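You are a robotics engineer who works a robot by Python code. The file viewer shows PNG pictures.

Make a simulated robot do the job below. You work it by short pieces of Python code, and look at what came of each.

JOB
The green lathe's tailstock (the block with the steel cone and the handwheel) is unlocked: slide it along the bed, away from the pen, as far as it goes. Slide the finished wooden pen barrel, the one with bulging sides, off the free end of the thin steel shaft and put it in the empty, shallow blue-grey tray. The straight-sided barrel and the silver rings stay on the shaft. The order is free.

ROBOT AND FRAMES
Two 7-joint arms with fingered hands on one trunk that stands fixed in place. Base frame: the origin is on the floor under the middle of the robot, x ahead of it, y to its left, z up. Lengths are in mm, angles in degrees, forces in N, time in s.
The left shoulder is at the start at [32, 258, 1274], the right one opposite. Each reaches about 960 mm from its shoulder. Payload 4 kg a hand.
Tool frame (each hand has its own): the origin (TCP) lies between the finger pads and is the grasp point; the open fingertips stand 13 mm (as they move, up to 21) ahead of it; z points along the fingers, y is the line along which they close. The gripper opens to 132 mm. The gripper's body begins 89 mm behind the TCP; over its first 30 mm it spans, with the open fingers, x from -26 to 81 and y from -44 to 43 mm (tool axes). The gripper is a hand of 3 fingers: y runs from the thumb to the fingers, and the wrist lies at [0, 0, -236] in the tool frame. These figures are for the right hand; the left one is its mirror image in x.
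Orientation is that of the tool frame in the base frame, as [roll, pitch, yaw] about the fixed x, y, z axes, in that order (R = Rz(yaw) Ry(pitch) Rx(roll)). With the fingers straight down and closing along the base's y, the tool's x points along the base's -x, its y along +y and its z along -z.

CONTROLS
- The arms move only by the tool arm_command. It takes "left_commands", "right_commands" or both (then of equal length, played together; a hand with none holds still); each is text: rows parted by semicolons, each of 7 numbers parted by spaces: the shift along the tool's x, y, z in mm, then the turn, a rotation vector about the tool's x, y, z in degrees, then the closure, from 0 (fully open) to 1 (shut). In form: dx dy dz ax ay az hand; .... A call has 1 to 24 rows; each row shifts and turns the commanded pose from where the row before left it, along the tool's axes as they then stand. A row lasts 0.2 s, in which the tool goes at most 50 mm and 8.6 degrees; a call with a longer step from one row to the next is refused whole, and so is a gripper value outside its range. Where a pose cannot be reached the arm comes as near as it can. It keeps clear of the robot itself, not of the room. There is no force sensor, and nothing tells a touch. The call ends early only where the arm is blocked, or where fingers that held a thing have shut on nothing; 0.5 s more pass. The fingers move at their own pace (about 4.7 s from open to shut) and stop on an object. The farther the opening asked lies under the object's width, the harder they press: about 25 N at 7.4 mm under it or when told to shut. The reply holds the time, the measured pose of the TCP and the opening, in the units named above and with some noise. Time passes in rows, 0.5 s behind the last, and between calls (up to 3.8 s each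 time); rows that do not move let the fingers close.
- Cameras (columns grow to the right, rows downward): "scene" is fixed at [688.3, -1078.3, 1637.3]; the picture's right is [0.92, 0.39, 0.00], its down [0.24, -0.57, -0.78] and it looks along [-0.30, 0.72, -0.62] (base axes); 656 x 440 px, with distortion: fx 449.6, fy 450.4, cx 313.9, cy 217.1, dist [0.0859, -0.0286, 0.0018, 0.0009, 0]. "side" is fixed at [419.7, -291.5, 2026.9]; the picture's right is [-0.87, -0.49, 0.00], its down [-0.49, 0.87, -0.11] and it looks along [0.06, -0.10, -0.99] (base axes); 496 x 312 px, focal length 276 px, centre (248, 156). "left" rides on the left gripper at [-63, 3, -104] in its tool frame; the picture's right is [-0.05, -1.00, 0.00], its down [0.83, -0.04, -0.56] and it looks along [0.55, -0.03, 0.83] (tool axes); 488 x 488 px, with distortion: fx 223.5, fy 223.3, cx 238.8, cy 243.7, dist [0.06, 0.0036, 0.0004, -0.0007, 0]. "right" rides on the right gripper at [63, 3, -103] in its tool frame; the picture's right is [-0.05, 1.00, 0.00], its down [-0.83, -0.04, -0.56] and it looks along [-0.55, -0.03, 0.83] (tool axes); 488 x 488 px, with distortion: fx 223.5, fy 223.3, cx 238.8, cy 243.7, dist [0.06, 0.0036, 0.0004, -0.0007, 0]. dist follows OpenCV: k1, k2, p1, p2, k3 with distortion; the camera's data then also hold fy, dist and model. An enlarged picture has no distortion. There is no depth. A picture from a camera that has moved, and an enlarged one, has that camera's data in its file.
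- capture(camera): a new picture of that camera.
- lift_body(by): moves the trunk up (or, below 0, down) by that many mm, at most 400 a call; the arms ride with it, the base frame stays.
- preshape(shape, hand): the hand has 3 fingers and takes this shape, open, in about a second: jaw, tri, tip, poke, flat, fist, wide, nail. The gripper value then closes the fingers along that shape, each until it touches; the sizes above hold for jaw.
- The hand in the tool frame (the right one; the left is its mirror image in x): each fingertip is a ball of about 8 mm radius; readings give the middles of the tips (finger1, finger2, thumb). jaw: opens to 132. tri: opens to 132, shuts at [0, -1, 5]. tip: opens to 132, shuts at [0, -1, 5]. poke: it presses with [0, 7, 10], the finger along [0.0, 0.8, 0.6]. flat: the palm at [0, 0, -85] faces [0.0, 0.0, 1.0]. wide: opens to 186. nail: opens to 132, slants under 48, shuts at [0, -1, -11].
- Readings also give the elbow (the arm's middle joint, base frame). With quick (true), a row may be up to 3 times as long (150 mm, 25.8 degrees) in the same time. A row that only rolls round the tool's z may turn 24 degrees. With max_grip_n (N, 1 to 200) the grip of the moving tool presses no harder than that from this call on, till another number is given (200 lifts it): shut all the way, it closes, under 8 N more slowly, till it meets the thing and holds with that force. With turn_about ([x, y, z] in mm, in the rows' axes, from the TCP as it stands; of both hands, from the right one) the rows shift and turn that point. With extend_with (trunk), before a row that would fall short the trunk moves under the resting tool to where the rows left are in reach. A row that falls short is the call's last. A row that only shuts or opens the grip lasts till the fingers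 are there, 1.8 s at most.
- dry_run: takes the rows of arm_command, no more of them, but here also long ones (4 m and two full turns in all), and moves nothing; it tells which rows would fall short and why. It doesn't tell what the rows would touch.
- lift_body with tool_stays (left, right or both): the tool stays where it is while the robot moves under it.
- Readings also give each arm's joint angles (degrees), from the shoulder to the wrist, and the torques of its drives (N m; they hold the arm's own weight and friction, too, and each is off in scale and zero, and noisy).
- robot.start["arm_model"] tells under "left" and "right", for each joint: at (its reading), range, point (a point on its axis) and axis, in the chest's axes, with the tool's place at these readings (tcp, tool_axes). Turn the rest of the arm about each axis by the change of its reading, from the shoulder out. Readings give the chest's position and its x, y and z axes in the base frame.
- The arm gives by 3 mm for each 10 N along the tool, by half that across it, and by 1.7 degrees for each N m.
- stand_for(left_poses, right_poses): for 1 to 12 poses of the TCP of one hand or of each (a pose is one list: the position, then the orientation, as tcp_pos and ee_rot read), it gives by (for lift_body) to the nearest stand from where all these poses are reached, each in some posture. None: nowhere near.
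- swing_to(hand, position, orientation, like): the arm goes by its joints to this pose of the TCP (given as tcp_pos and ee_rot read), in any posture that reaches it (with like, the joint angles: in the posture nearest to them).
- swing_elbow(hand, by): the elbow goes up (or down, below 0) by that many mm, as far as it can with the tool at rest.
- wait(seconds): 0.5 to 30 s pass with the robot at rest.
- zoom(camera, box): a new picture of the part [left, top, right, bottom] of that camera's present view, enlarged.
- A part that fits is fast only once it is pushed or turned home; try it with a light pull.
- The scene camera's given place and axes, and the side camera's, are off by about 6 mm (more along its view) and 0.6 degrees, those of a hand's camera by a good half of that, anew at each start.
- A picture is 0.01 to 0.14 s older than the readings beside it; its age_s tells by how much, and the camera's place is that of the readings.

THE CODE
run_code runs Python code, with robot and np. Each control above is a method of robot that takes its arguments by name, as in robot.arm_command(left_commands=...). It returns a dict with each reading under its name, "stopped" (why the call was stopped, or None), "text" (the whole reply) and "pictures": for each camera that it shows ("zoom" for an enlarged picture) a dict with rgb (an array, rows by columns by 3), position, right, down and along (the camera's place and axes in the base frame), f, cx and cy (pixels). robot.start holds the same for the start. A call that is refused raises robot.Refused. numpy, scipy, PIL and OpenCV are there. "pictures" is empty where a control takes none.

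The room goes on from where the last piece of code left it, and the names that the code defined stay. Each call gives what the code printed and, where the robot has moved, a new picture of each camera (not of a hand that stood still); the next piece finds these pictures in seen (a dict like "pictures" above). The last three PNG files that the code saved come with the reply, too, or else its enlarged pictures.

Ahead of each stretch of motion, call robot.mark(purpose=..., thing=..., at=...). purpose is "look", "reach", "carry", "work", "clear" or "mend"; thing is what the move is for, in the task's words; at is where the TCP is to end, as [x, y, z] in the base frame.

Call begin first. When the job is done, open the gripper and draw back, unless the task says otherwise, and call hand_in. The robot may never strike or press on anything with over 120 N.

Request:
begin()

```text
The code runs in /workdir/runs/start0.
time: 0.0
left_tcp_pos: [411.3, -54.7, 1299.7]
left_ee_rot: [179.9, -0.1, -180.0]
left_finger_gap: 131.7
left_shape: jaw
left_fingertips: [[-11.9, 74.1, 4.9], [12.3, 74.5, 5.5], [0.5, -75.4, 3.4]]
left_joint angles: [112.9, 10.1, -74.2, 79.2, -74.1, 111.5, -15.3]
left_joint torques: [14.11, 4.1, 6.78, -1.86, 1.05, 0.16, 0.07]
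left_elbow: [349.7, 288.9, 1390.9]
right_tcp_pos: [166.5, -661.0, 1261.2]
right_ee_rot: [180.0, -0.1, -180.0]
right_finger_gap: 131.9
right_shape: jaw
right_fingertips: [[11.4, 74.2, 5.2], [-11.9, 74.5, 5.0], [0.5, -75.0, 4.1]]
right_joint angles: [105.9, 11.8, 57.5, 116.8, 64.7, 110.2, -46.5]
right_joint torques: [13.23, -2.16, -8.47, -2.97, 0.8, 0.06, -0.05]
right_elbow: [344.5, -352.2, 1359.3]
trunk travel left (down, up): [-302.0, 159.0]
chest position: [-3.1, -1.8, 1276.4]
chest axes: [[0.9976, -0.0001, -0.0698], [0.0002, 1.0, 0.0017], [0.0698, -0.0017, 0.9976]]
at 0 s; pictures: scene, right, left, side
```

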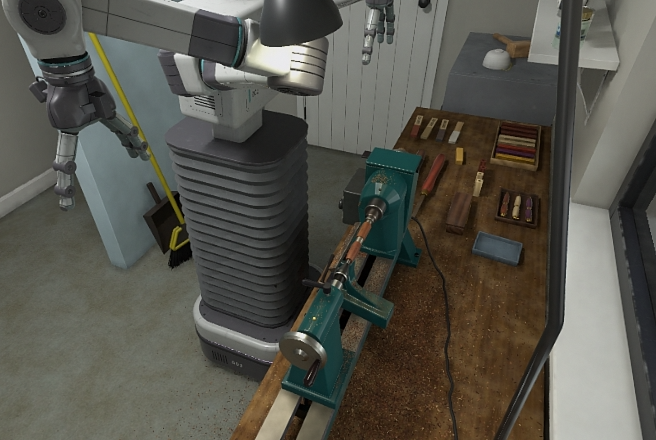

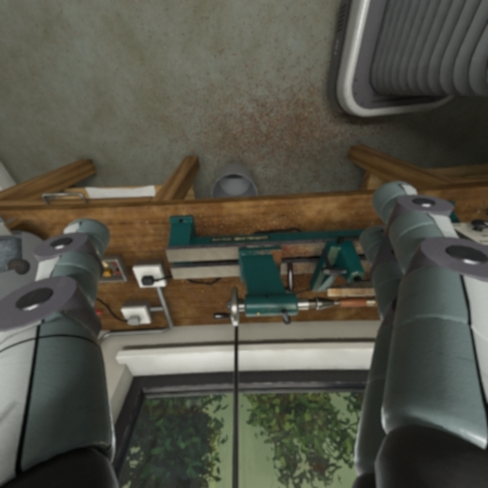

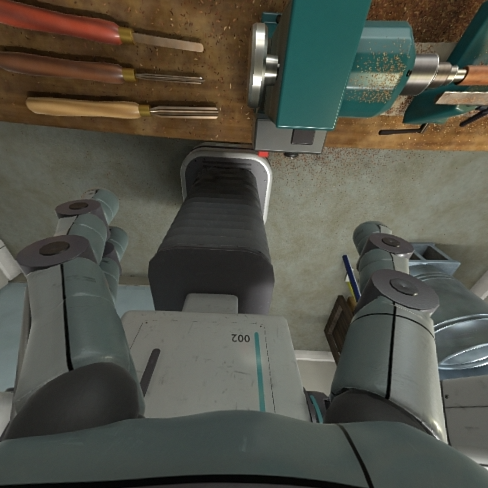

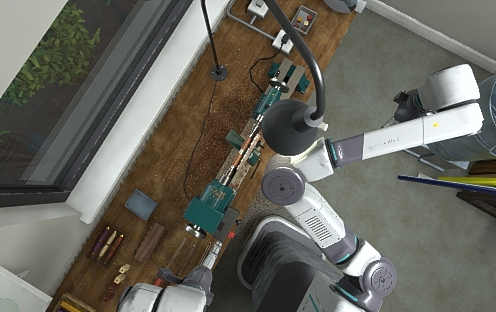

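```python
import json, cv2
from PIL import Image
print(robot.start.keys())
print(robot.start['arm_model'])
for k,p in robot.start['pictures'].items():
    print(k,{a:(b if a!='rgb' else b.shape) for a,b in p.items()})
z1=robot.zoom(camera='scene',box=[290,180,410,300])
z2=robot.zoom(camera='scene',box=[240,260,420,440])
z3=robot.zoom(camera='side',box=[170,50,330,240])
for z in (z1,z2,z3):
    print({a:(b if a!='rgb' else b.shape) for a,b in z['pictures']['zoom'].items()})
```

```text
dict_keys(['stopped', 'text', 'time', 'left_tcp_pos', 'left_ee_rot', 'left_finger_gap', 'left_shape', 'left_fingertips', 'left_joint angles', 'left_joint torques', 'left_elbow', 'right_tcp_pos', 'right_ee_rot', 'right_finger_gap', 'right_shape', 'right_fingertips', 'right_joint angles', 'right_joint torques', 'right_elbow', 'trunk travel left (down, up)', 'chest position', 'chest axes', 'pictures', 'arm_model'])
{'left': {'at': [112.94, 10.08, -74.2, 79.17, -74.08, 111.48, -15.25], 'range': [[-66.0, 170.0], [-23.0, 147.0], [-147.0, 147.0], [2.0, 144.0], [-164.0, 164.0], [-115.0, 115.0], [-172.0, 172.0]], 'point': [[36.0, 186.9, 0.4], [36.0, 260.4, 0.2], [128.3, 278.3, 39.6], [345.0, 290.2, 141.5], [398.7, 194.4, 197.4], [391.0, -49.9, 290.4], [395.0, -50.0, 235.5]], 'axis': [[-0.0001, -1.0, 0.0017], [-0.3926, 0.0016, 0.9197], [-0.9055, -0.1756, -0.3863], [0.4216, -0.2696, -0.8658], [-0.2173, 0.8969, -0.3851], [0.9622, 0.2631, 0.0699], [-0.073, 0.0022, 0.9973]], 'slides': [False, False, False, False, False, False, False], 'tcp': [408.3, -50.4, 54.7], 'tool_axes': [[-0.9973, 0.0, -0.073], [0.0002, 1.0, -0.0022], [0.073, -0.0022, -0.9973]]}, 'right': {'at': [105.88, 11.75, 57.52, 116.8, 64.7, 110.2, -46.54], 'range': [[-66.0, 170.0], [-23.0, 147.0], [-147.0, 147.0], [2.0, 144.0], [-164.0, 164.0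], [-115.0, 115.0], [-172.0, 172.0]], 'point': [[35.9, -182.4, 1.0], [35.9, -256.0, 1.1], [131.8, -276.7, 28.8], [345.6, -351.0, 108.1], [283.7, -445.3, 157.8], [150.0, -655.9, 236.4], [154.0, -656.0, 181.5]], 'axis': [[-0.0001, -1.0, 0.0017], [0.2766, -0.0017, -0.961], [0.9408, -0.2034, 0.2712], [0.1282, -0.5272, -0.84], [-0.7042, -0.6448, 0.2972], [0.6861, -0.7257, 0.0513], [0.0718, -0.0026, -0.9974]], 'slides': [False, False, False, False, False, False, False], 'tcp': [167.0, -656.5, 0.6], 'tool_axes': [[-0.9974, -0.0002, -0.0718], [0.0, 1.0, -0.0026], [0.0718, -0.0026, -0.9974]]}}
scene {'position': array([  688.3, -1078.3,  1637.3]), 'right': array([0.922 , 0.3873, 0.    ]), 'down': array([ 0.24  , -0.5714, -0.7848]), 'along': array([-0.3039,  0.7236, -0.6198]), 'f': 449.6, 'cx': 313.9, 'cy': 217.1, 'fy': 450.4, 'dist': array([ 0.0859, -0.0286,  0.0018,  0.0009,  0.    ]), 'model': 'radial', 'age_s': 0.082, 'rgb': (440, 656, 3)}
right {'position': array([ 103.6, -659.8, 1363.5]), 'right': array([0.0509, 0.9987, 0.0011]), 'down': array([ 0.8313, -0.0431,  0.5541]), 'along': array([ 0.5534, -0.0273, -0.8325]), 'f': 223.5, 'cx': 238.8, 'cy': 243.7, 'fy': 223.3, 'dist': array([ 0.06  ,  0.0036,  0.0004, -0.0007,  0.    ]), 'model': 'radial', 'age_s': 0.089, 'rgb': (488, 488, 3)}
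left {'position': array([ 474.2,  -52.4, 1401.4]), 'right': array([ 5.350e-02, -9.986e-01, -3.000e-04]), 'down': array([-0.8309, -0.0447,  0.5547]), 'along': array([-0.5539, -0.0294, -0.832 ]), 'f': 223.5, 'cx': 238.8, 'cy': 243.7, 'fy': 223.3, 'dist': array([ 0.06  ,  0.0036,  0.0004, -0.0007,  0.    ]), 'model': 'radial', 'age_s': 0.106, 'rgb': (488, 488, 3)}
side {'position': array([ 419.7, -291.5, 2026.9]), 'right': array([-0.8714, -0.4905,  0.    ]), 'down': array([-0.4874,  0.8659, -0.1128]), 'along': array([ 0.0553, -0.0983, -0.9936]), 'f': 275.7, 'cx': 248.0, 'cy': 156.0, 'age_s': 0.093, 'rgb': (312, 496, 3)}
{'position': array([  688.3, -1078.3,  1637.3]), 'right': array([0.922 , 0.3873, 0.    ]), 'down': array([ 0.24  , -0.5714, -0.7848]), 'along': array([-0.3039,  0.7236, -0.6198]), 'f': 1670.4, 'cx': 194.7, 'cy': 137.4, 'age_s': 0.082, 'rgb': (444, 656, 3)}
{'position': array([  688.3, -1078.3,  1637.3]), 'right': array([0.922 , 0.3873, 0.    ]), 'down': array([ 0.24  , -0.5714, -0.7848]), 'along': array([-0.3039,  0.7236, -0.6198]), 'f': 1138.1, 'cx': 287.6, 'cy': -107.7, 'age_s': 0.082, 'rgb': (444, 656, 3)}
{'position': array([ 419.7, -291.5, 2026.9]), 'right': array([-0.8714, -0.4905,  0.    ]), 'down': array([-0.4874,  0.8659, -0.1128]), 'along': array([ 0.0553, -0.0983, -0.9936]), 'f': 452.7, 'cx': 244.7, 'cy': 174.1, 'age_s': 0.093, 'rgb': (312, 496, 3)}
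at 0 s; pictures: 002_zoom.png, 003_zoom.png, 004_zoom.png
```

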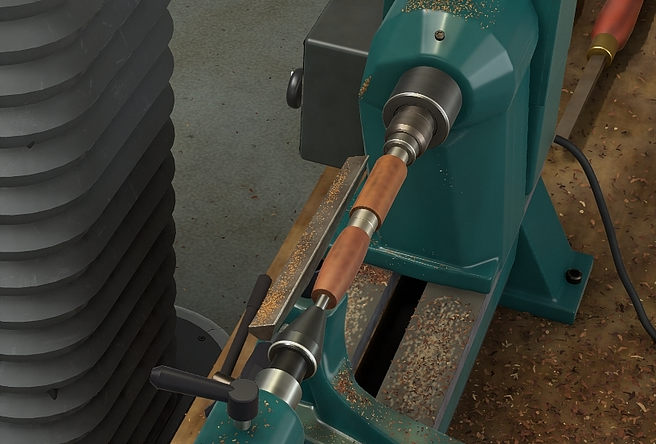

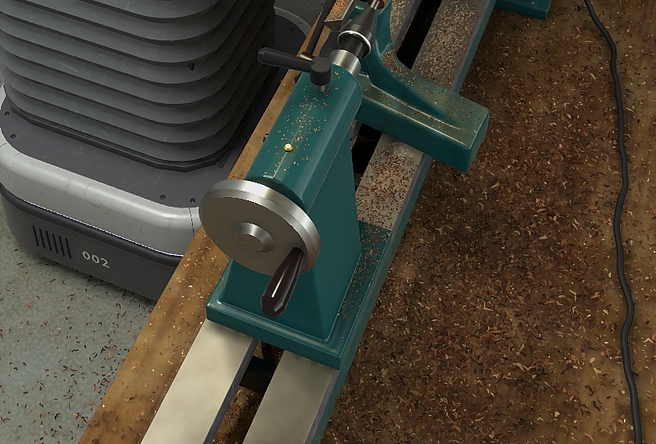

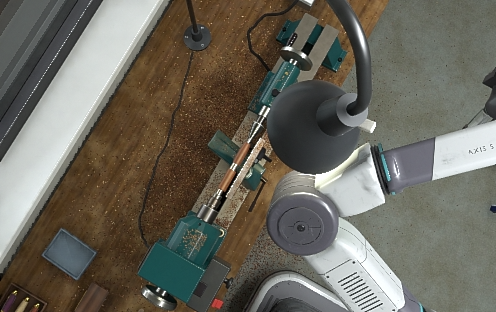

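```python
P={}
def Z(name,cam,box,up=1):
    z=robot.zoom(camera=cam,box=box)['pictures']['zoom']
    P[name]=z
    im=Image.fromarray(z['rgb'])
    if up!=1: im=im.resize((int(im.width*up),int(im.height*up)),Image.LANCZOS)
    im.save(name+'.png')
    z['up']=up
    print(name,{a:(b if a!='rgb' else b.shape) for a,b in z.items() if a in('f','cx','cy','rgb')})
    return z
for k,p in robot.start['pictures'].items(): P['s_'+k]=p
P['z1']=z1['pictures']['zoom'];P['z2']=z2['pictures']['zoom'];P['z3']=z3['pictures']['zoom']
Z('r1','right',[290,255,380,345],2)
Z('r2','right',[155,195,315,355],2)
Z('sd1','side',[205,115,285,185],2)
```

```text
r1 {'f': 1228.7, 'cx': -274.4, 'cy': -60.9, 'rgb': (488, 488, 3)}
r2 {'f': 687.7, 'cx': 255.2, 'cy': 149.9, 'rgb': (488, 488, 3)}
sd1 {'f': 1228.7, 'cx': 261.4, 'cy': 182.7, 'rgb': (312, 496, 3)}
at 0 s; pictures: r1.png, r2.png, sd1.png
```

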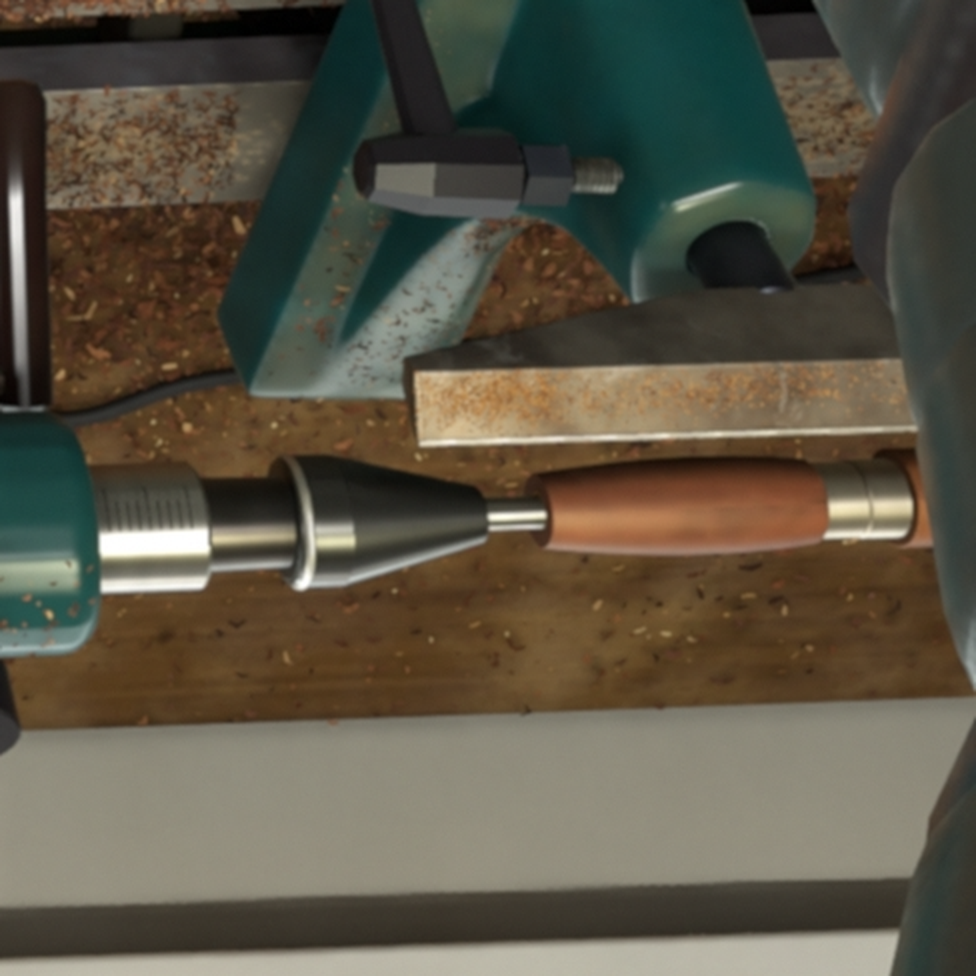

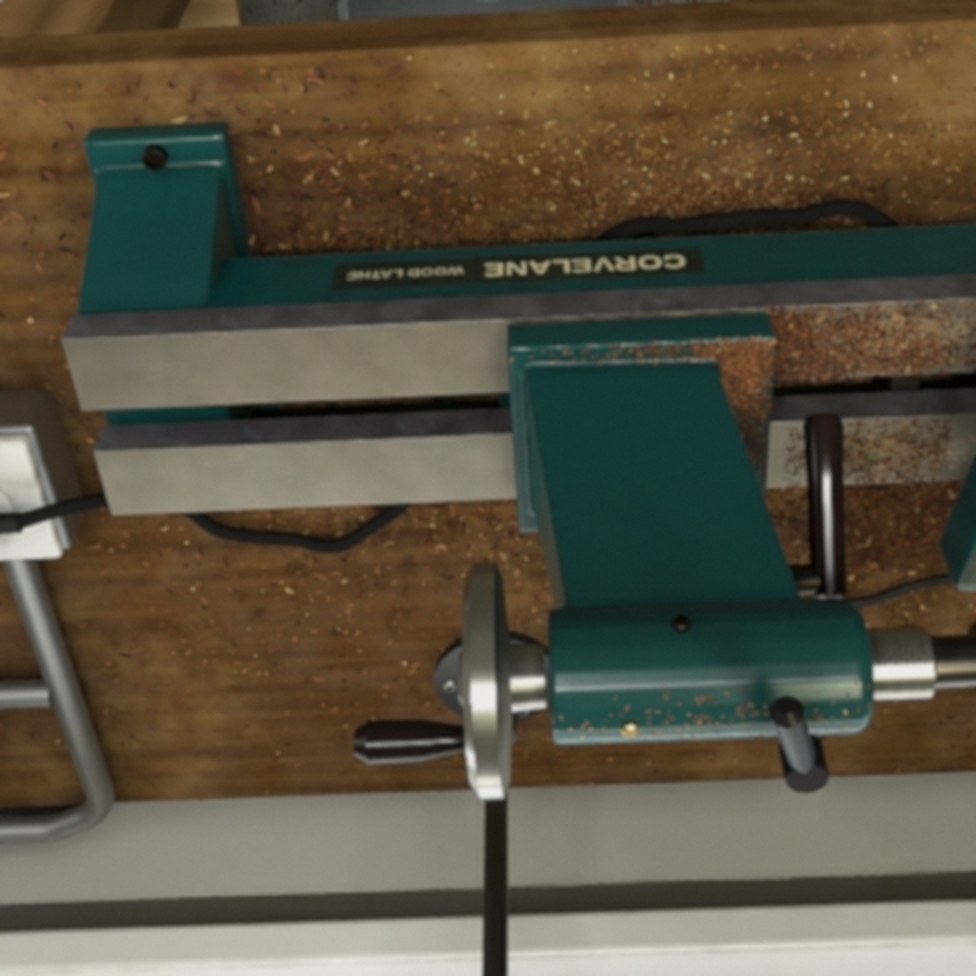

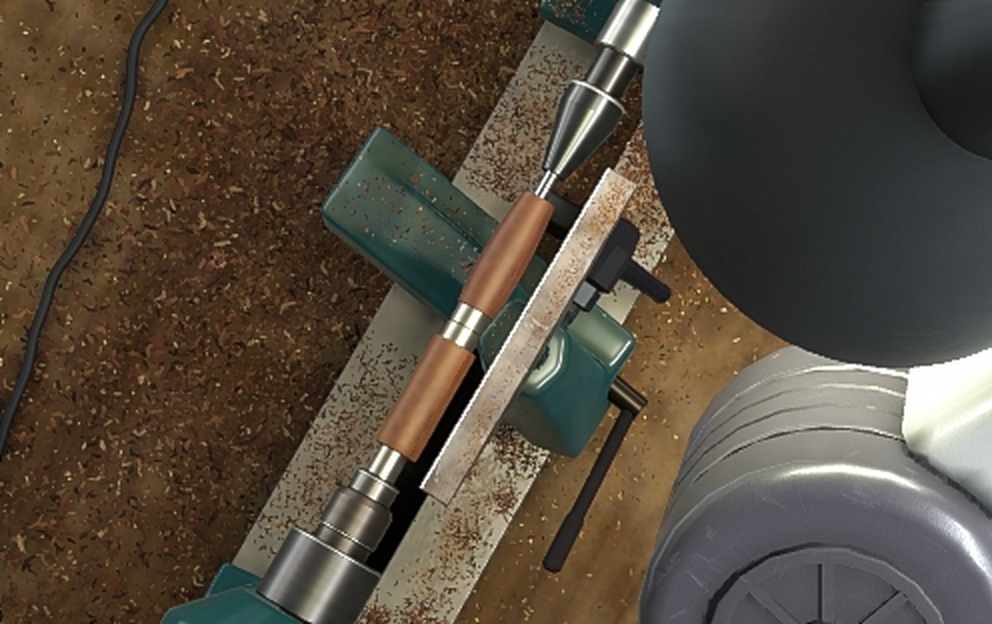

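```python
from scipy.spatial.transform import Rotation as Rot
np.set_printoptions(precision=1,suppress=True,linewidth=160)
def ray(name,u,v):
    p=P[name]; up=p.get('up',1)
    u=(u+0.5)/up-0.5; v=(v+0.5)/up-0.5
    fy=p.get('fy',p['f'])
    if 'dist' in p:
        K=np.array([[p['f'],0,p['cx']],[0,fy,p['cy']],[0,0,1.]])
        x,y=cv2.undistortPoints(np.array([[[u,v]]],float),K,np.array(p['dist'],float))[0,0]
    else: x=(u-p['cx'])/p['f']; y=(v-p['cy'])/fy
    d=x*np.array(p['right'])+y*np.array(p['down'])+np.array(p['along'])
    return np.array(p['position'],float),d/np.linalg.norm(d)
def proj(name,X):
    p=P[name]; up=p.get('up',1)
    d=np.array(X,float)-p['position']; z=d@p['along']; x=d@p['right']/z; y=d@p['down']/z
    if 'dist' in p:
        k1,k2,p1,p2,k3=p['dist']; r2=x*x+y*y; s=1+k1*r2+k2*r2*r2
        x,y=x*s+2*p1*x*y+p2*(r2+2*x*x),y*s+p1*(r2+2*y*y)+2*p2*x*y
    return (np.array([p['f']*x+p['cx'],p.get('fy',p['f'])*y+p['cy']]).T+0.5)*up-0.5
def tri(*obs):
    A=np.zeros((3,3));b=np.zeros(3);rs=[]
    for n,u,v in obs:
        o,d=ray(n,u,v);M=np.eye(3)-np.outer(d,d);A+=M;b+=M@o;rs.append((o,M))
    X=np.linalg.solve(A,b)
    return X,np.array([np.linalg.norm(M@(X-o)) for o,M in rs])
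def onp(n,u,v,ax,val):
    o,d=ray(n,u,v);return o+d*(val-o[ax])/d[ax]
print('barrel free end',tri(('r1',540,513),('sd1',538,199),('z1',324,298)))
print('barrel other end',tri(('r1',822,501),('sd1',476,309),('z1',357,234)))
print('cone tip',tri(('r1',486,515),('sd1',552,174)))
print('cone base',tri(('r1',296,524),('sd1',597,97),('z1',293,355)))
print('rest corner near',tri(('r1',420,444),('sd1',610,168),('z1',274,324)))
print('rest corner far',tri(('r1',414,372),('sd1',635,183),('z1',249,326)))
print('rest corner hs',tri(('sd1',421,487),('z1',367,156)))
print('oil',tri(('r2',629,730),('z2',288,147)))
print('lever top',tri(('r2',806,778),('z2',321,62)))
print('lever end',tri(('r2',787,712),('z2',261,55)))
print('handle end',tri(('r2',358,742),('z2',272,305)))
print('base corner near rear top',tri(('r2',510,347),('z2',207,303)))
Z('sd2','side',[240,45,320,125],2)
Z('sc3','scene',[440,170,560,280],1.5)
Z('sd3','side',[90,170,190,270],2)
```

```text
barrel free end (array([ 503. , -455.6, 1016.7]), array([1.1, 2. , 1.6]))
barrel other end (array([ 502.4, -400.9, 1017.7]), array([2.1, 2.7, 0.9]))
cone tip (array([ 504.6, -467.1, 1014.7]), array([1., 1.]))
cone base (array([ 502.6, -505. , 1018.6]), array([2.1, 1.9, 2.1]))
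rest corner near (array([ 484. , -482.2, 1014.3]), array([1.1, 1.4, 1.2]))
rest corner far (array([ 471. , -483.1, 1007.8]), array([1.7, 2.5, 2.1]))
rest corner hs (array([ 486.1, -327.8, 1014.9]), array([2.1, 2.1]))
oil (array([ 501.6, -636.3, 1044.1]), array([2., 2.]))
lever top (array([ 501.5, -578. , 1066.8]), array([2.2, 2.2]))
lever end (array([ 462.5, -588.5, 1069.7]), array([0.7, 0.7]))
handle end (array([ 530.9, -735.7, 1023.2]), array([4.3, 4.3]))
base corner near rear top (array([ 450.4, -673.4,  882.7]), array([4.6, 4.6]))
sd2 {'f': 1075.2, 'cx': 123.2, 'cy': 432.9, 'rgb': (312, 496, 3)}
sc3 {'f': 1832.5, 'cx': -416.4, 'cy': 190.4, 'rgb': (444, 656, 3)}
sd3 {'f': 860.1, 'cx': 585.0, 'cy': -43.7, 'rgb': (312, 496, 3)}
at 0 s; pictures: sd2.png, sc3.png, sd3.png
```

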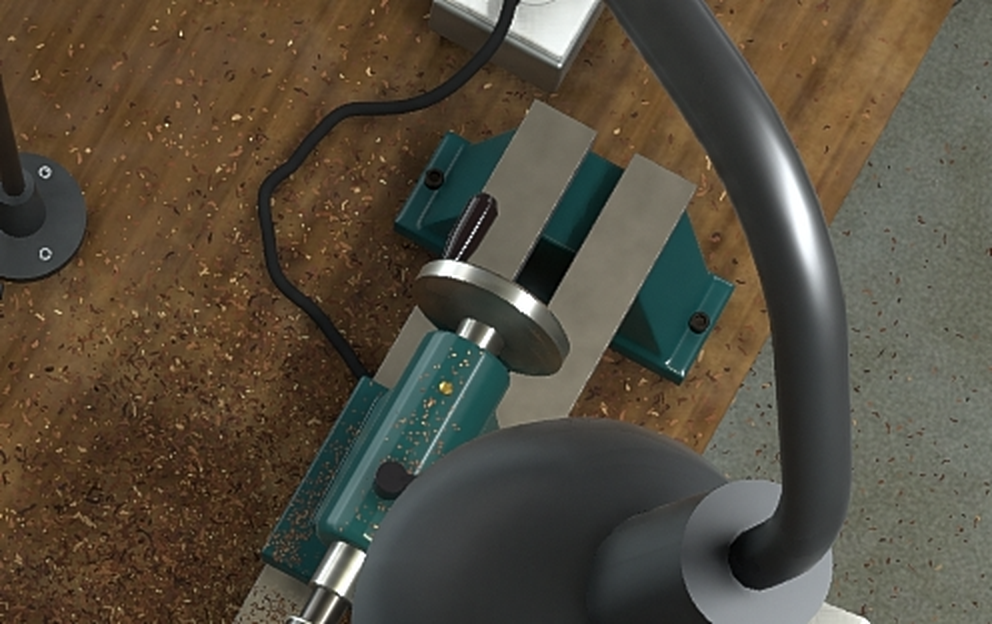

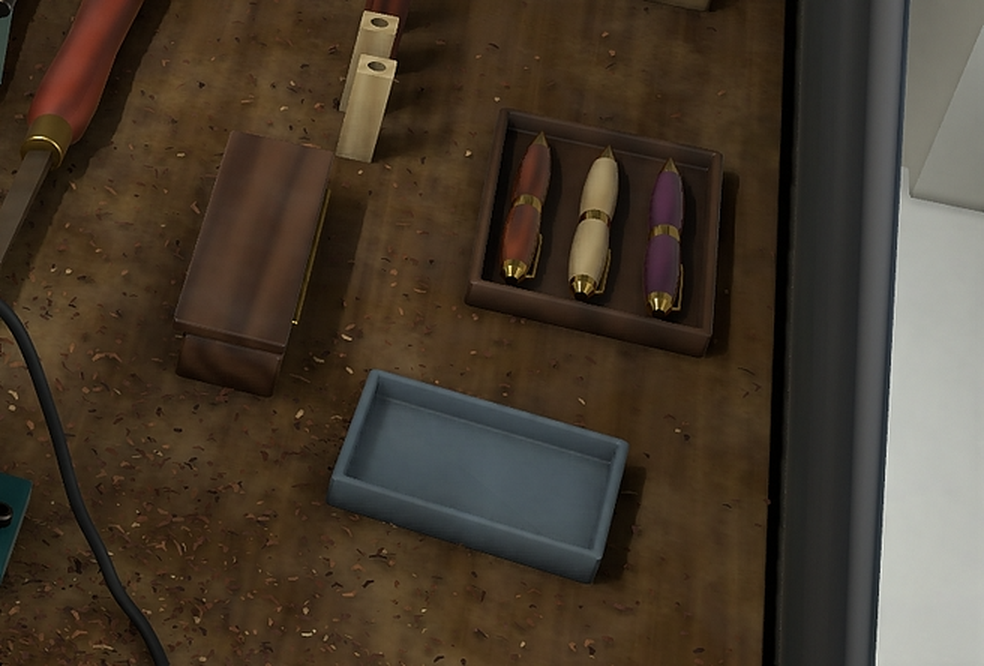

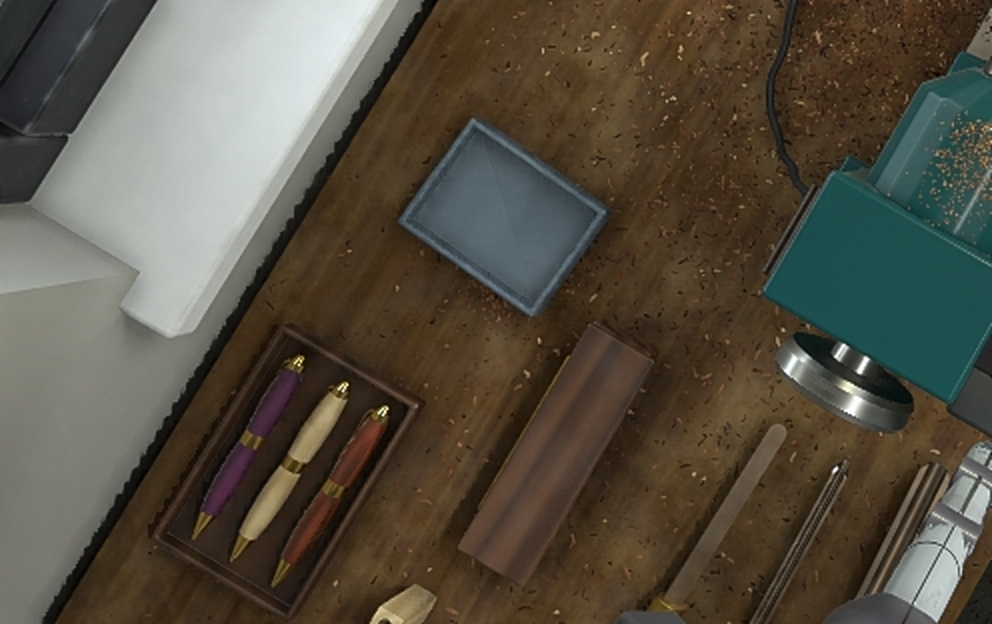

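```python
print('tray',)
for a,b in [((372,370),(531,315)),((628,440),(399,220)),((601,558),(474,118)),((329,477),(611,211))]:
    print(tri(('sc3',*a),('sd3',*b)))
print('box top')
for a,b in [((232,131),(520,587)),((333,153),(458,548)),((285,342),(594,322)),((175,319),(656,360))]:
    print(tri(('sc3',*a),('sd3',*b)))
print('bed end')
for a,b in [((64,338),(697,186)),((82,410),(638,153)),((95,450),(597,132)),((111,514),(537,99))]:
    print(tri(('r2',*a),('sd2',*b)))
print('foot bolt',tri(('r2',155,157),('sd2',700,322)))
print('oil',tri(('r2',629,730),('z2',288,147),('sd2',446,387)))
print('lever top',tri(('r2',806,778),('z2',321,62),('sd2',392,480)))
print('handle end',tri(('r2',358,742),('z2',272,305),('sd2',489,196)))
Z('sc4','scene',[200,0,400,130],1.5)
Z('sd4','side',[180,0,380,170],2)
Image.fromarray(P['s_scene']['rgb']).resize((1312,880),Image.LANCZOS).save('scene_big.png')
```

```text
tray
(array([742.2,  59.4, 773.5]), array([3.6, 3.6]))
(array([859.3,  48.2, 777.2]), array([3., 3.]))
(array([852.4, -39.1, 775.2]), array([2.3, 2.3]))
(array([731.9, -31. , 775. ]), array([2., 2.]))
box top
(array([647.3, 216.1, 788.7]), array([3.7, 3.7]))
(array([699.3, 215.1, 789.2]), array([3., 3.]))
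(array([697.8,  36.6, 794.1]), array([1.6, 1.6]))
(array([646.2,  38.1, 791.1]), array([2.2, 2.2]))
bed end
(array([ 453.3, -877.8,  850.9]), array([3., 3.]))
(array([ 491.7, -877. ,  854.8]), array([3.2, 3.2]))
(array([ 518.3, -877.6,  852.2]), array([3., 3.]))
(array([ 557.4, -877.5,  854.3]), array([3.3, 3.3]))
foot bolt (array([ 413.7, -850. ,  752.5]), array([2.7, 2.7]))
oil (array([ 502.9, -635.2, 1042.8]), array([2.9, 2. , 2.1]))
lever top (array([ 502.2, -576.6, 1065.6]), array([3. , 1.9, 1.7]))
handle end (array([ 532.3, -735.5, 1022.7]), array([4.9, 4. , 1.8]))
sc4 {'f': 1484.8, 'cx': 373.4, 'cy': 716.9, 'rgb': (444, 656, 3)}
sd4 {'f': 506.0, 'cx': 189.3, 'cy': 286.3, 'rgb': (312, 496, 3)}
at 0 s; pictures: sc4.png, sd4.png, scene_big.png
```

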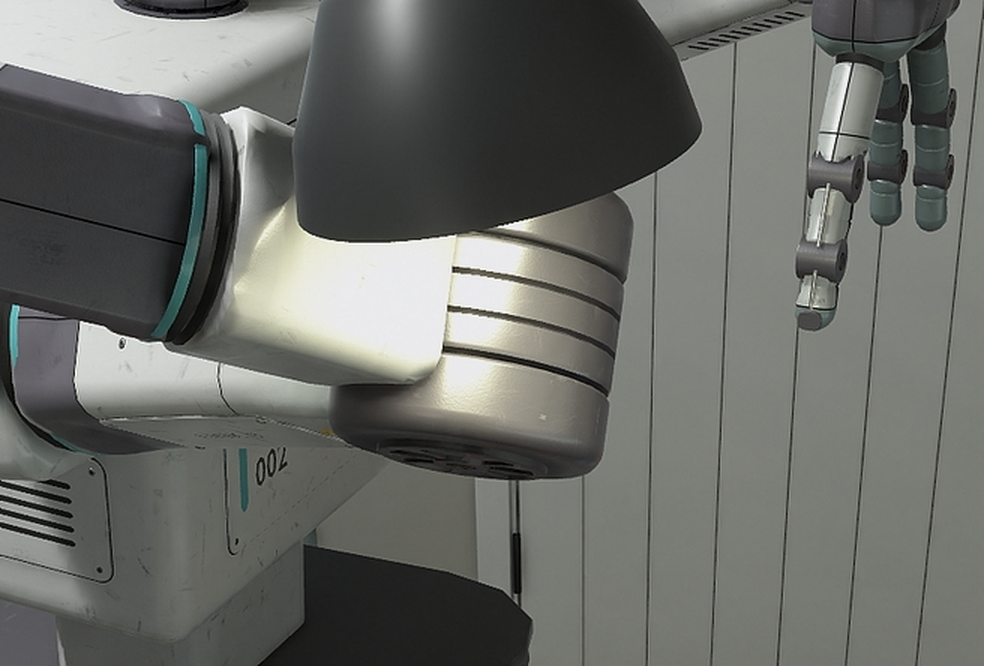

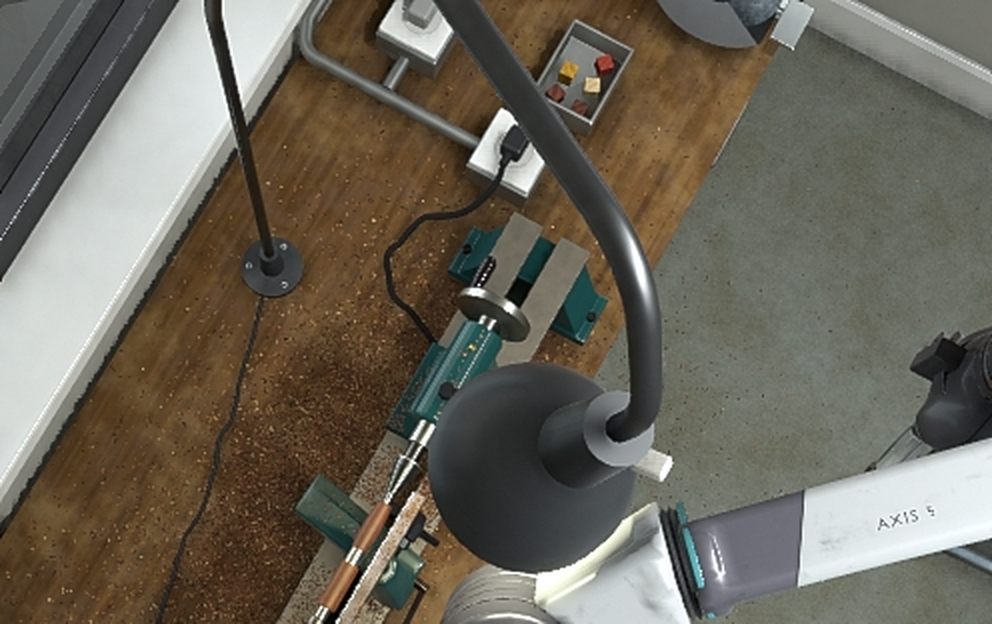

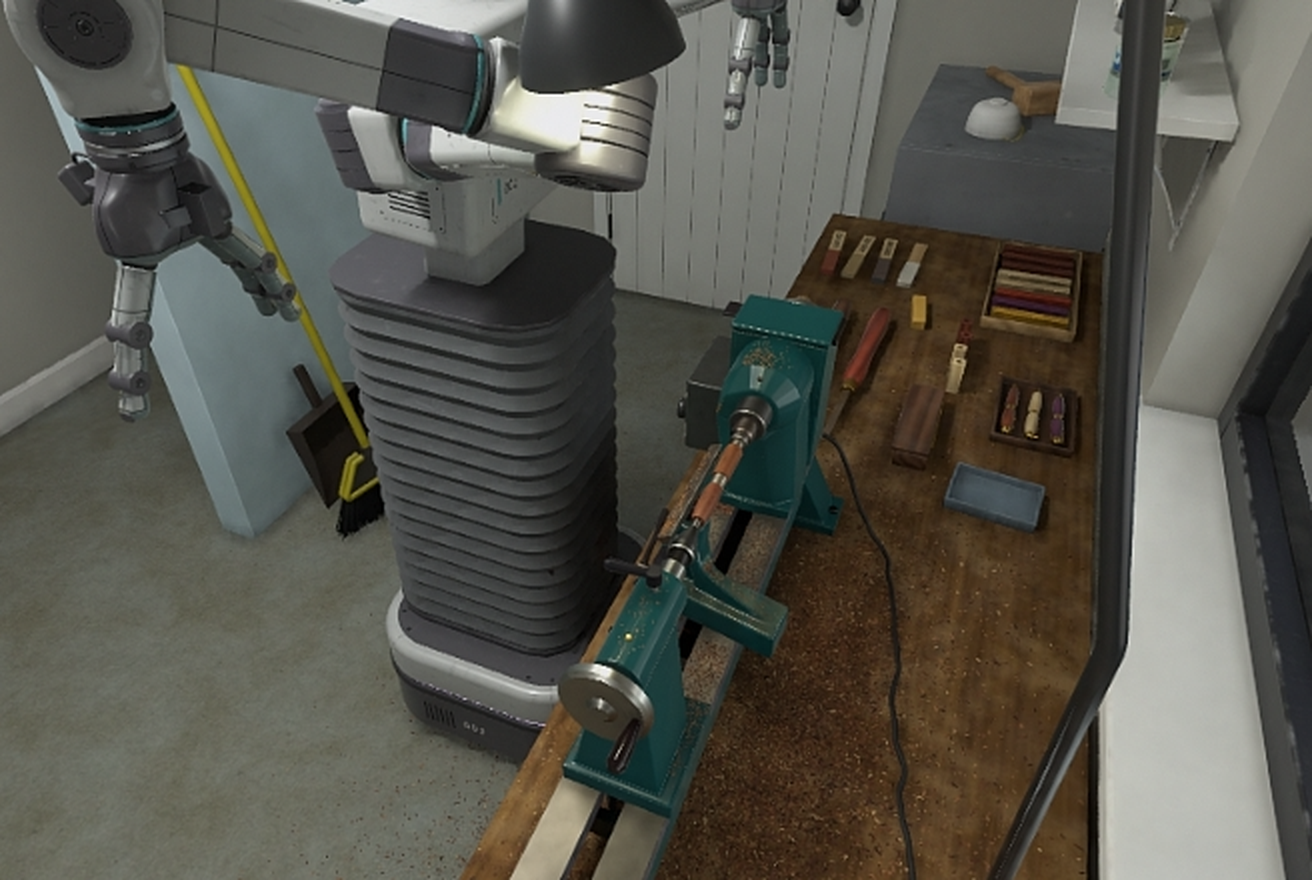

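```python
X,e=tri(('sc4',500,170),('sd4',532,468));print('mouth',X,e)
for n,r in (('sc4',207/1.5),('sd4',103/2)):
    print(((X-P[n]['position'])@P[n]['along'])*r/P[n]['f'])
print('lamp base',onp('sd4',272,267,2,755))
for z in (1500,1550,1600,1650,1700): print(z,'cap',onp('sd4',620,428,2,z),'bend',onp('sd4',635,270,2,z),'exit',onp('sd4',452,0,2,z))
for z in (1200,1300,1400,1500): print(z,onp('sd4',213,20,2,z), onp('s_scene',554,326,2,z))
Z('l1','left',[330,0,488,150],2)
Z('r3','right',[160,328,320,488],1.5)
Z('sc5','scene',[325,225,385,285],1.5)
```

```text
mouth [ 404.3 -449.  1437.2] [0.1 0.1]
61.87029964360478
61.12812648490882
lamp base [ 810.7 -700.2  755. ]
1500 cap [ 375.4 -474.4 1500. ] bend [ 409.2 -555.9 1500. ] exit [ 571.9 -645.1 1500. ]
1550 cap [ 379.6 -457.  1550. ] bend [ 410.2 -530.8 1550. ] exit [ 557.5 -611.6 1550. ]
1600 cap [ 383.8 -439.7 1600. ] bend [ 411.2 -505.7 1600. ] exit [ 543. -578. 1600.]
1650 cap [ 388.  -422.3 1650. ] bend [ 412.2 -480.6 1650. ] exit [ 528.6 -544.5 1650. ]
1700 cap [ 392.2 -404.9 1700. ] bend [ 413.2 -455.6 1700. ] exit [ 514.1 -510.9 1700. ]
1200 [ 832.  -727.2 1200. ] [ 814.3 -648.3 1200. ]
1300 [ 782.2 -674.5 1300. ] [ 785.5 -746.6 1300. ]
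1400 [ 732.3 -621.8 1400. ] [ 756.7 -845.  1400. ]
1500 [ 682.4 -569.1 1500. ] [ 727.9 -943.3 1500. ]
l1 {'f': 744.6, 'cx': -283.5, 'cy': 767.5, 'rgb': (488, 488, 3)}
r3 {'f': 692.8, 'cx': 240.0, 'cy': -239.4, 'rgb': (488, 488, 3)}
sc5 {'f': 3338.5, 'cx': 23.6, 'cy': -58.1, 'rgb': (444, 656, 3)}
at 0 s; pictures: l1.png, r3.png, sc5.png
```

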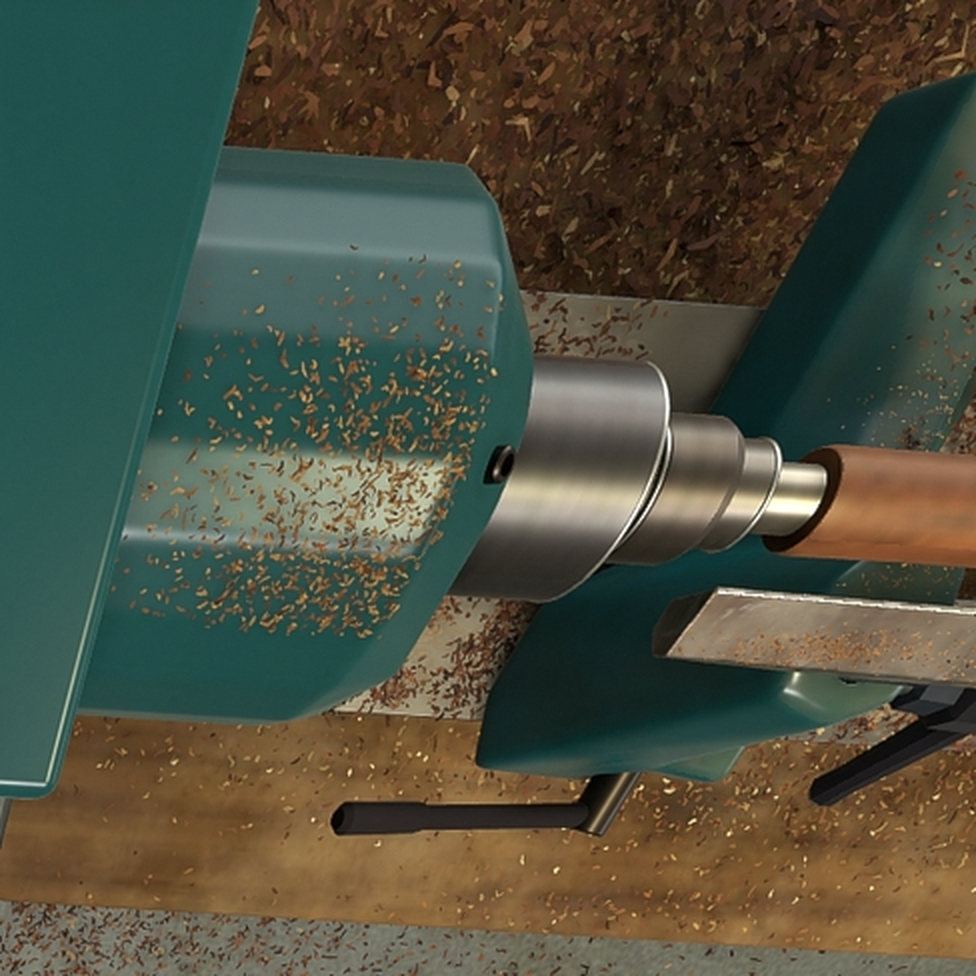

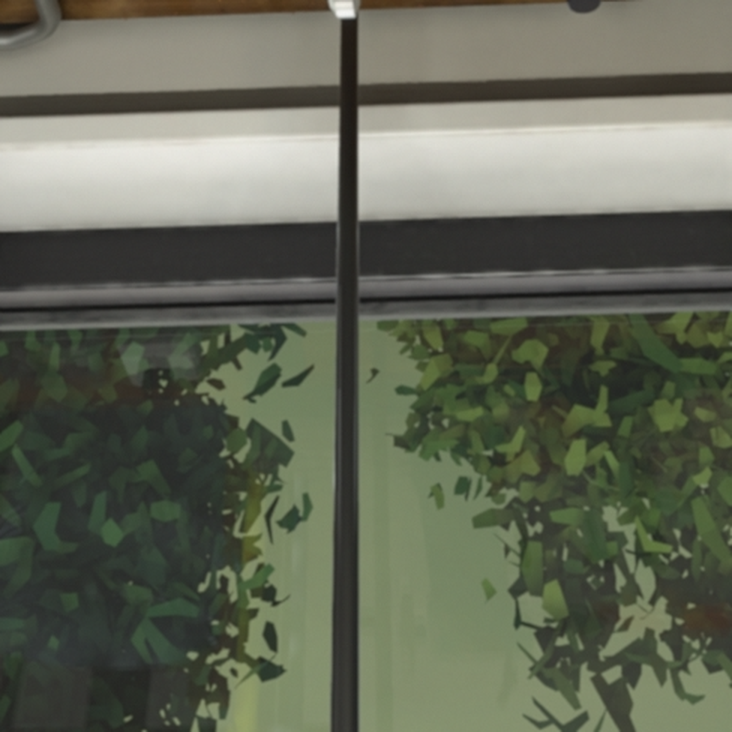

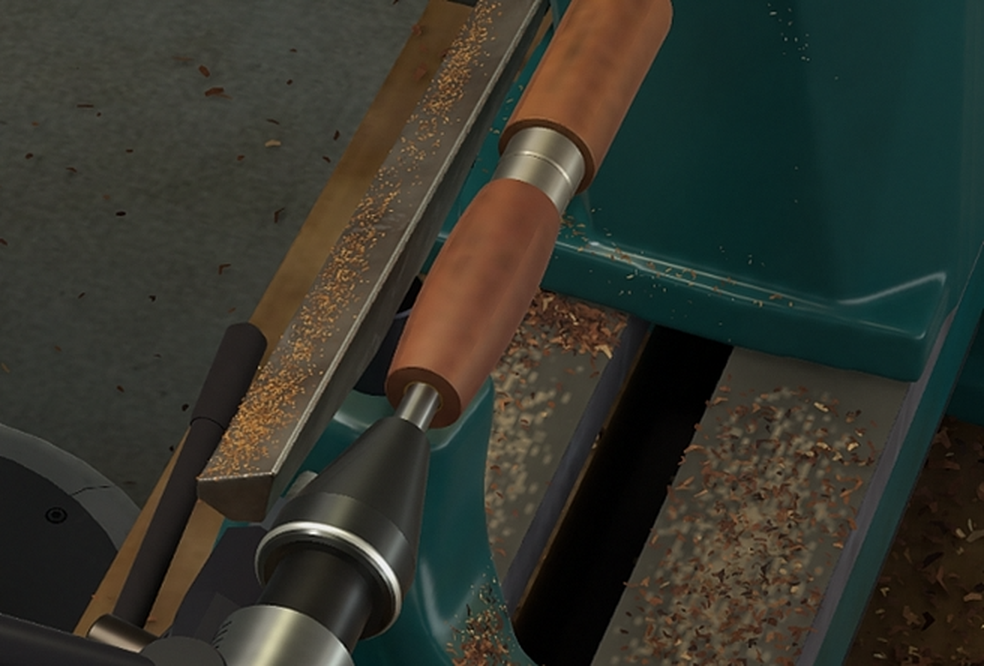

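```python
from scipy.optimize import least_squares
AM=robot.start['arm_model']
last=robot.start
def Rof(rpy): return Rot.from_euler('xyz',rpy,degrees=True).as_matrix()
def rpy(R): return Rot.from_matrix(R).as_euler('xyz',degrees=True)
def pose(r,h='right'): return np.array(r[h+'_tcp_pos'],float),Rof(r[h+'_ee_rot'])
def fk(q,h='right',cp=None,ca=None):
    m=AM[h]
    cp=np.array(last['chest position'] if cp is None else cp,float); C=np.array(last['chest axes'] if ca is None else ca,float).T
    R=np.eye(3);t=np.zeros(3);pts=[];axs=[]
    for i in range(7):
        p=np.array(m['point'][i]);a=np.array(m['axis'][i]);a=a/np.linalg.norm(a)
        pts.append(cp+C@(R@p+t));axs.append(C@R@a)
        Ri=Rot.from_rotvec(a*np.radians(q[i]-m['at'][i])).as_matrix()
        t=R@(p-Ri@p)+t;R=R@Ri
    return cp+C@(R@np.array(m['tcp'])+t),C@R@np.array(m['tool_axes']).T,np.array(pts),np.array(axs)
q0=np.array(last['right_joint angles'])
o=fk(q0);print(o[0],rpy(o[1]));print(o[2]);print(np.round(o[3],2).tolist())
def rows_from(p0,R0,wps):
    out=[];p,R=p0,R0
    for pn,Rn,g in wps:
        d=R.T@(np.array(pn)-p);a=Rot.from_matrix(R.T@Rn).as_rotvec(degrees=True)
        out.append(' '.join('%.3f'%v for v in (*d,*a,g)));p,R=np.array(pn,float),Rn
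    return '; '.join(out)
def Rg(a,b=0):
    a=np.radians(a);b=np.radians(b)
    y=np.array([np.cos(a),0,-np.sin(a)]);z=np.cos(b)*np.array([-np.sin(a),0,-np.cos(a)])+np.sin(b)*np.array([0,1,0])
    return np.array([np.cross(y,z),y,z]).T
p0,R0=pose(last)
r=robot.dry_run(right_commands=rows_from(p0,R0,[([503,-625,1130],Rg(0),0.3),([503,-625,1015],Rg(0),0.3),([503,-825,1015],Rg(0),0.3),([503,-825,1120],Rg(0),0.3),([545,-428,1090],Rg(30),0.6),([503,-428,1017],Rg(30),0.6),([503,-520,1017],Rg(30),0.6)]))
print(r)
print(robot.stand_for(right_poses=[[796,9,770,*rpy(Rg(0))]])['text'])
print(robot.stand_for(right_poses=[[796,9,770,*rpy(Rg(-30))]])['text'])
```

```text
[ 163.  -658.4 1264.3] [-179.9    0.1  179.9]
[[  32.7 -184.2 1274.6]
 [  32.7 -257.8 1274.6]
 [ 130.3 -278.6 1295.5]
 [ 349.  -353.3 1359.6]
 [ 290.6 -447.6 1413.4]
 [ 162.5 -658.2 1500.7]
 [ 162.7 -658.2 1445.7]]
[[-0.0, -1.0, 0.0], [0.21, -0.0, -0.98], [0.96, -0.2, 0.2], [0.07, -0.53, -0.85], [-0.68, -0.64, 0.34], [0.69, -0.73, 0.0], [0.0, -0.0, -1.0]]
{'stopped': None, 'text': 'right hand would fall short: row 3, 4 (row 3: the arm is stretched; short by 11.0 mm and 0.0 degrees; another posture of the arm reaches the last pose; with extend_with the robot looks for a place from which the rows are in reach)\nright fingertips at the last pose, as now bent (base frame): [[564.0, -506.0, 978.0], [564.0, -530.0, 978.0], [435.0, -519.0, 1053.0]]', 'right hand would fall short': 'row 3, 4 (row 3: the arm is stretched; short by 11.0 mm and 0.0 degrees; another posture of the arm reaches the last pose; with extend_with the robot looks for a place from which the rows are in reach)', 'right fingertips at the last pose, as now bent (base frame)': [[564.0, -506.0, 978.0], [564.0, -530.0, 978.0], [435.0, -519.0, 1053.0]], 'pictures':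 {}}
by: -300.0
by: -200.0
at 0 s; pictures: scene, side
```

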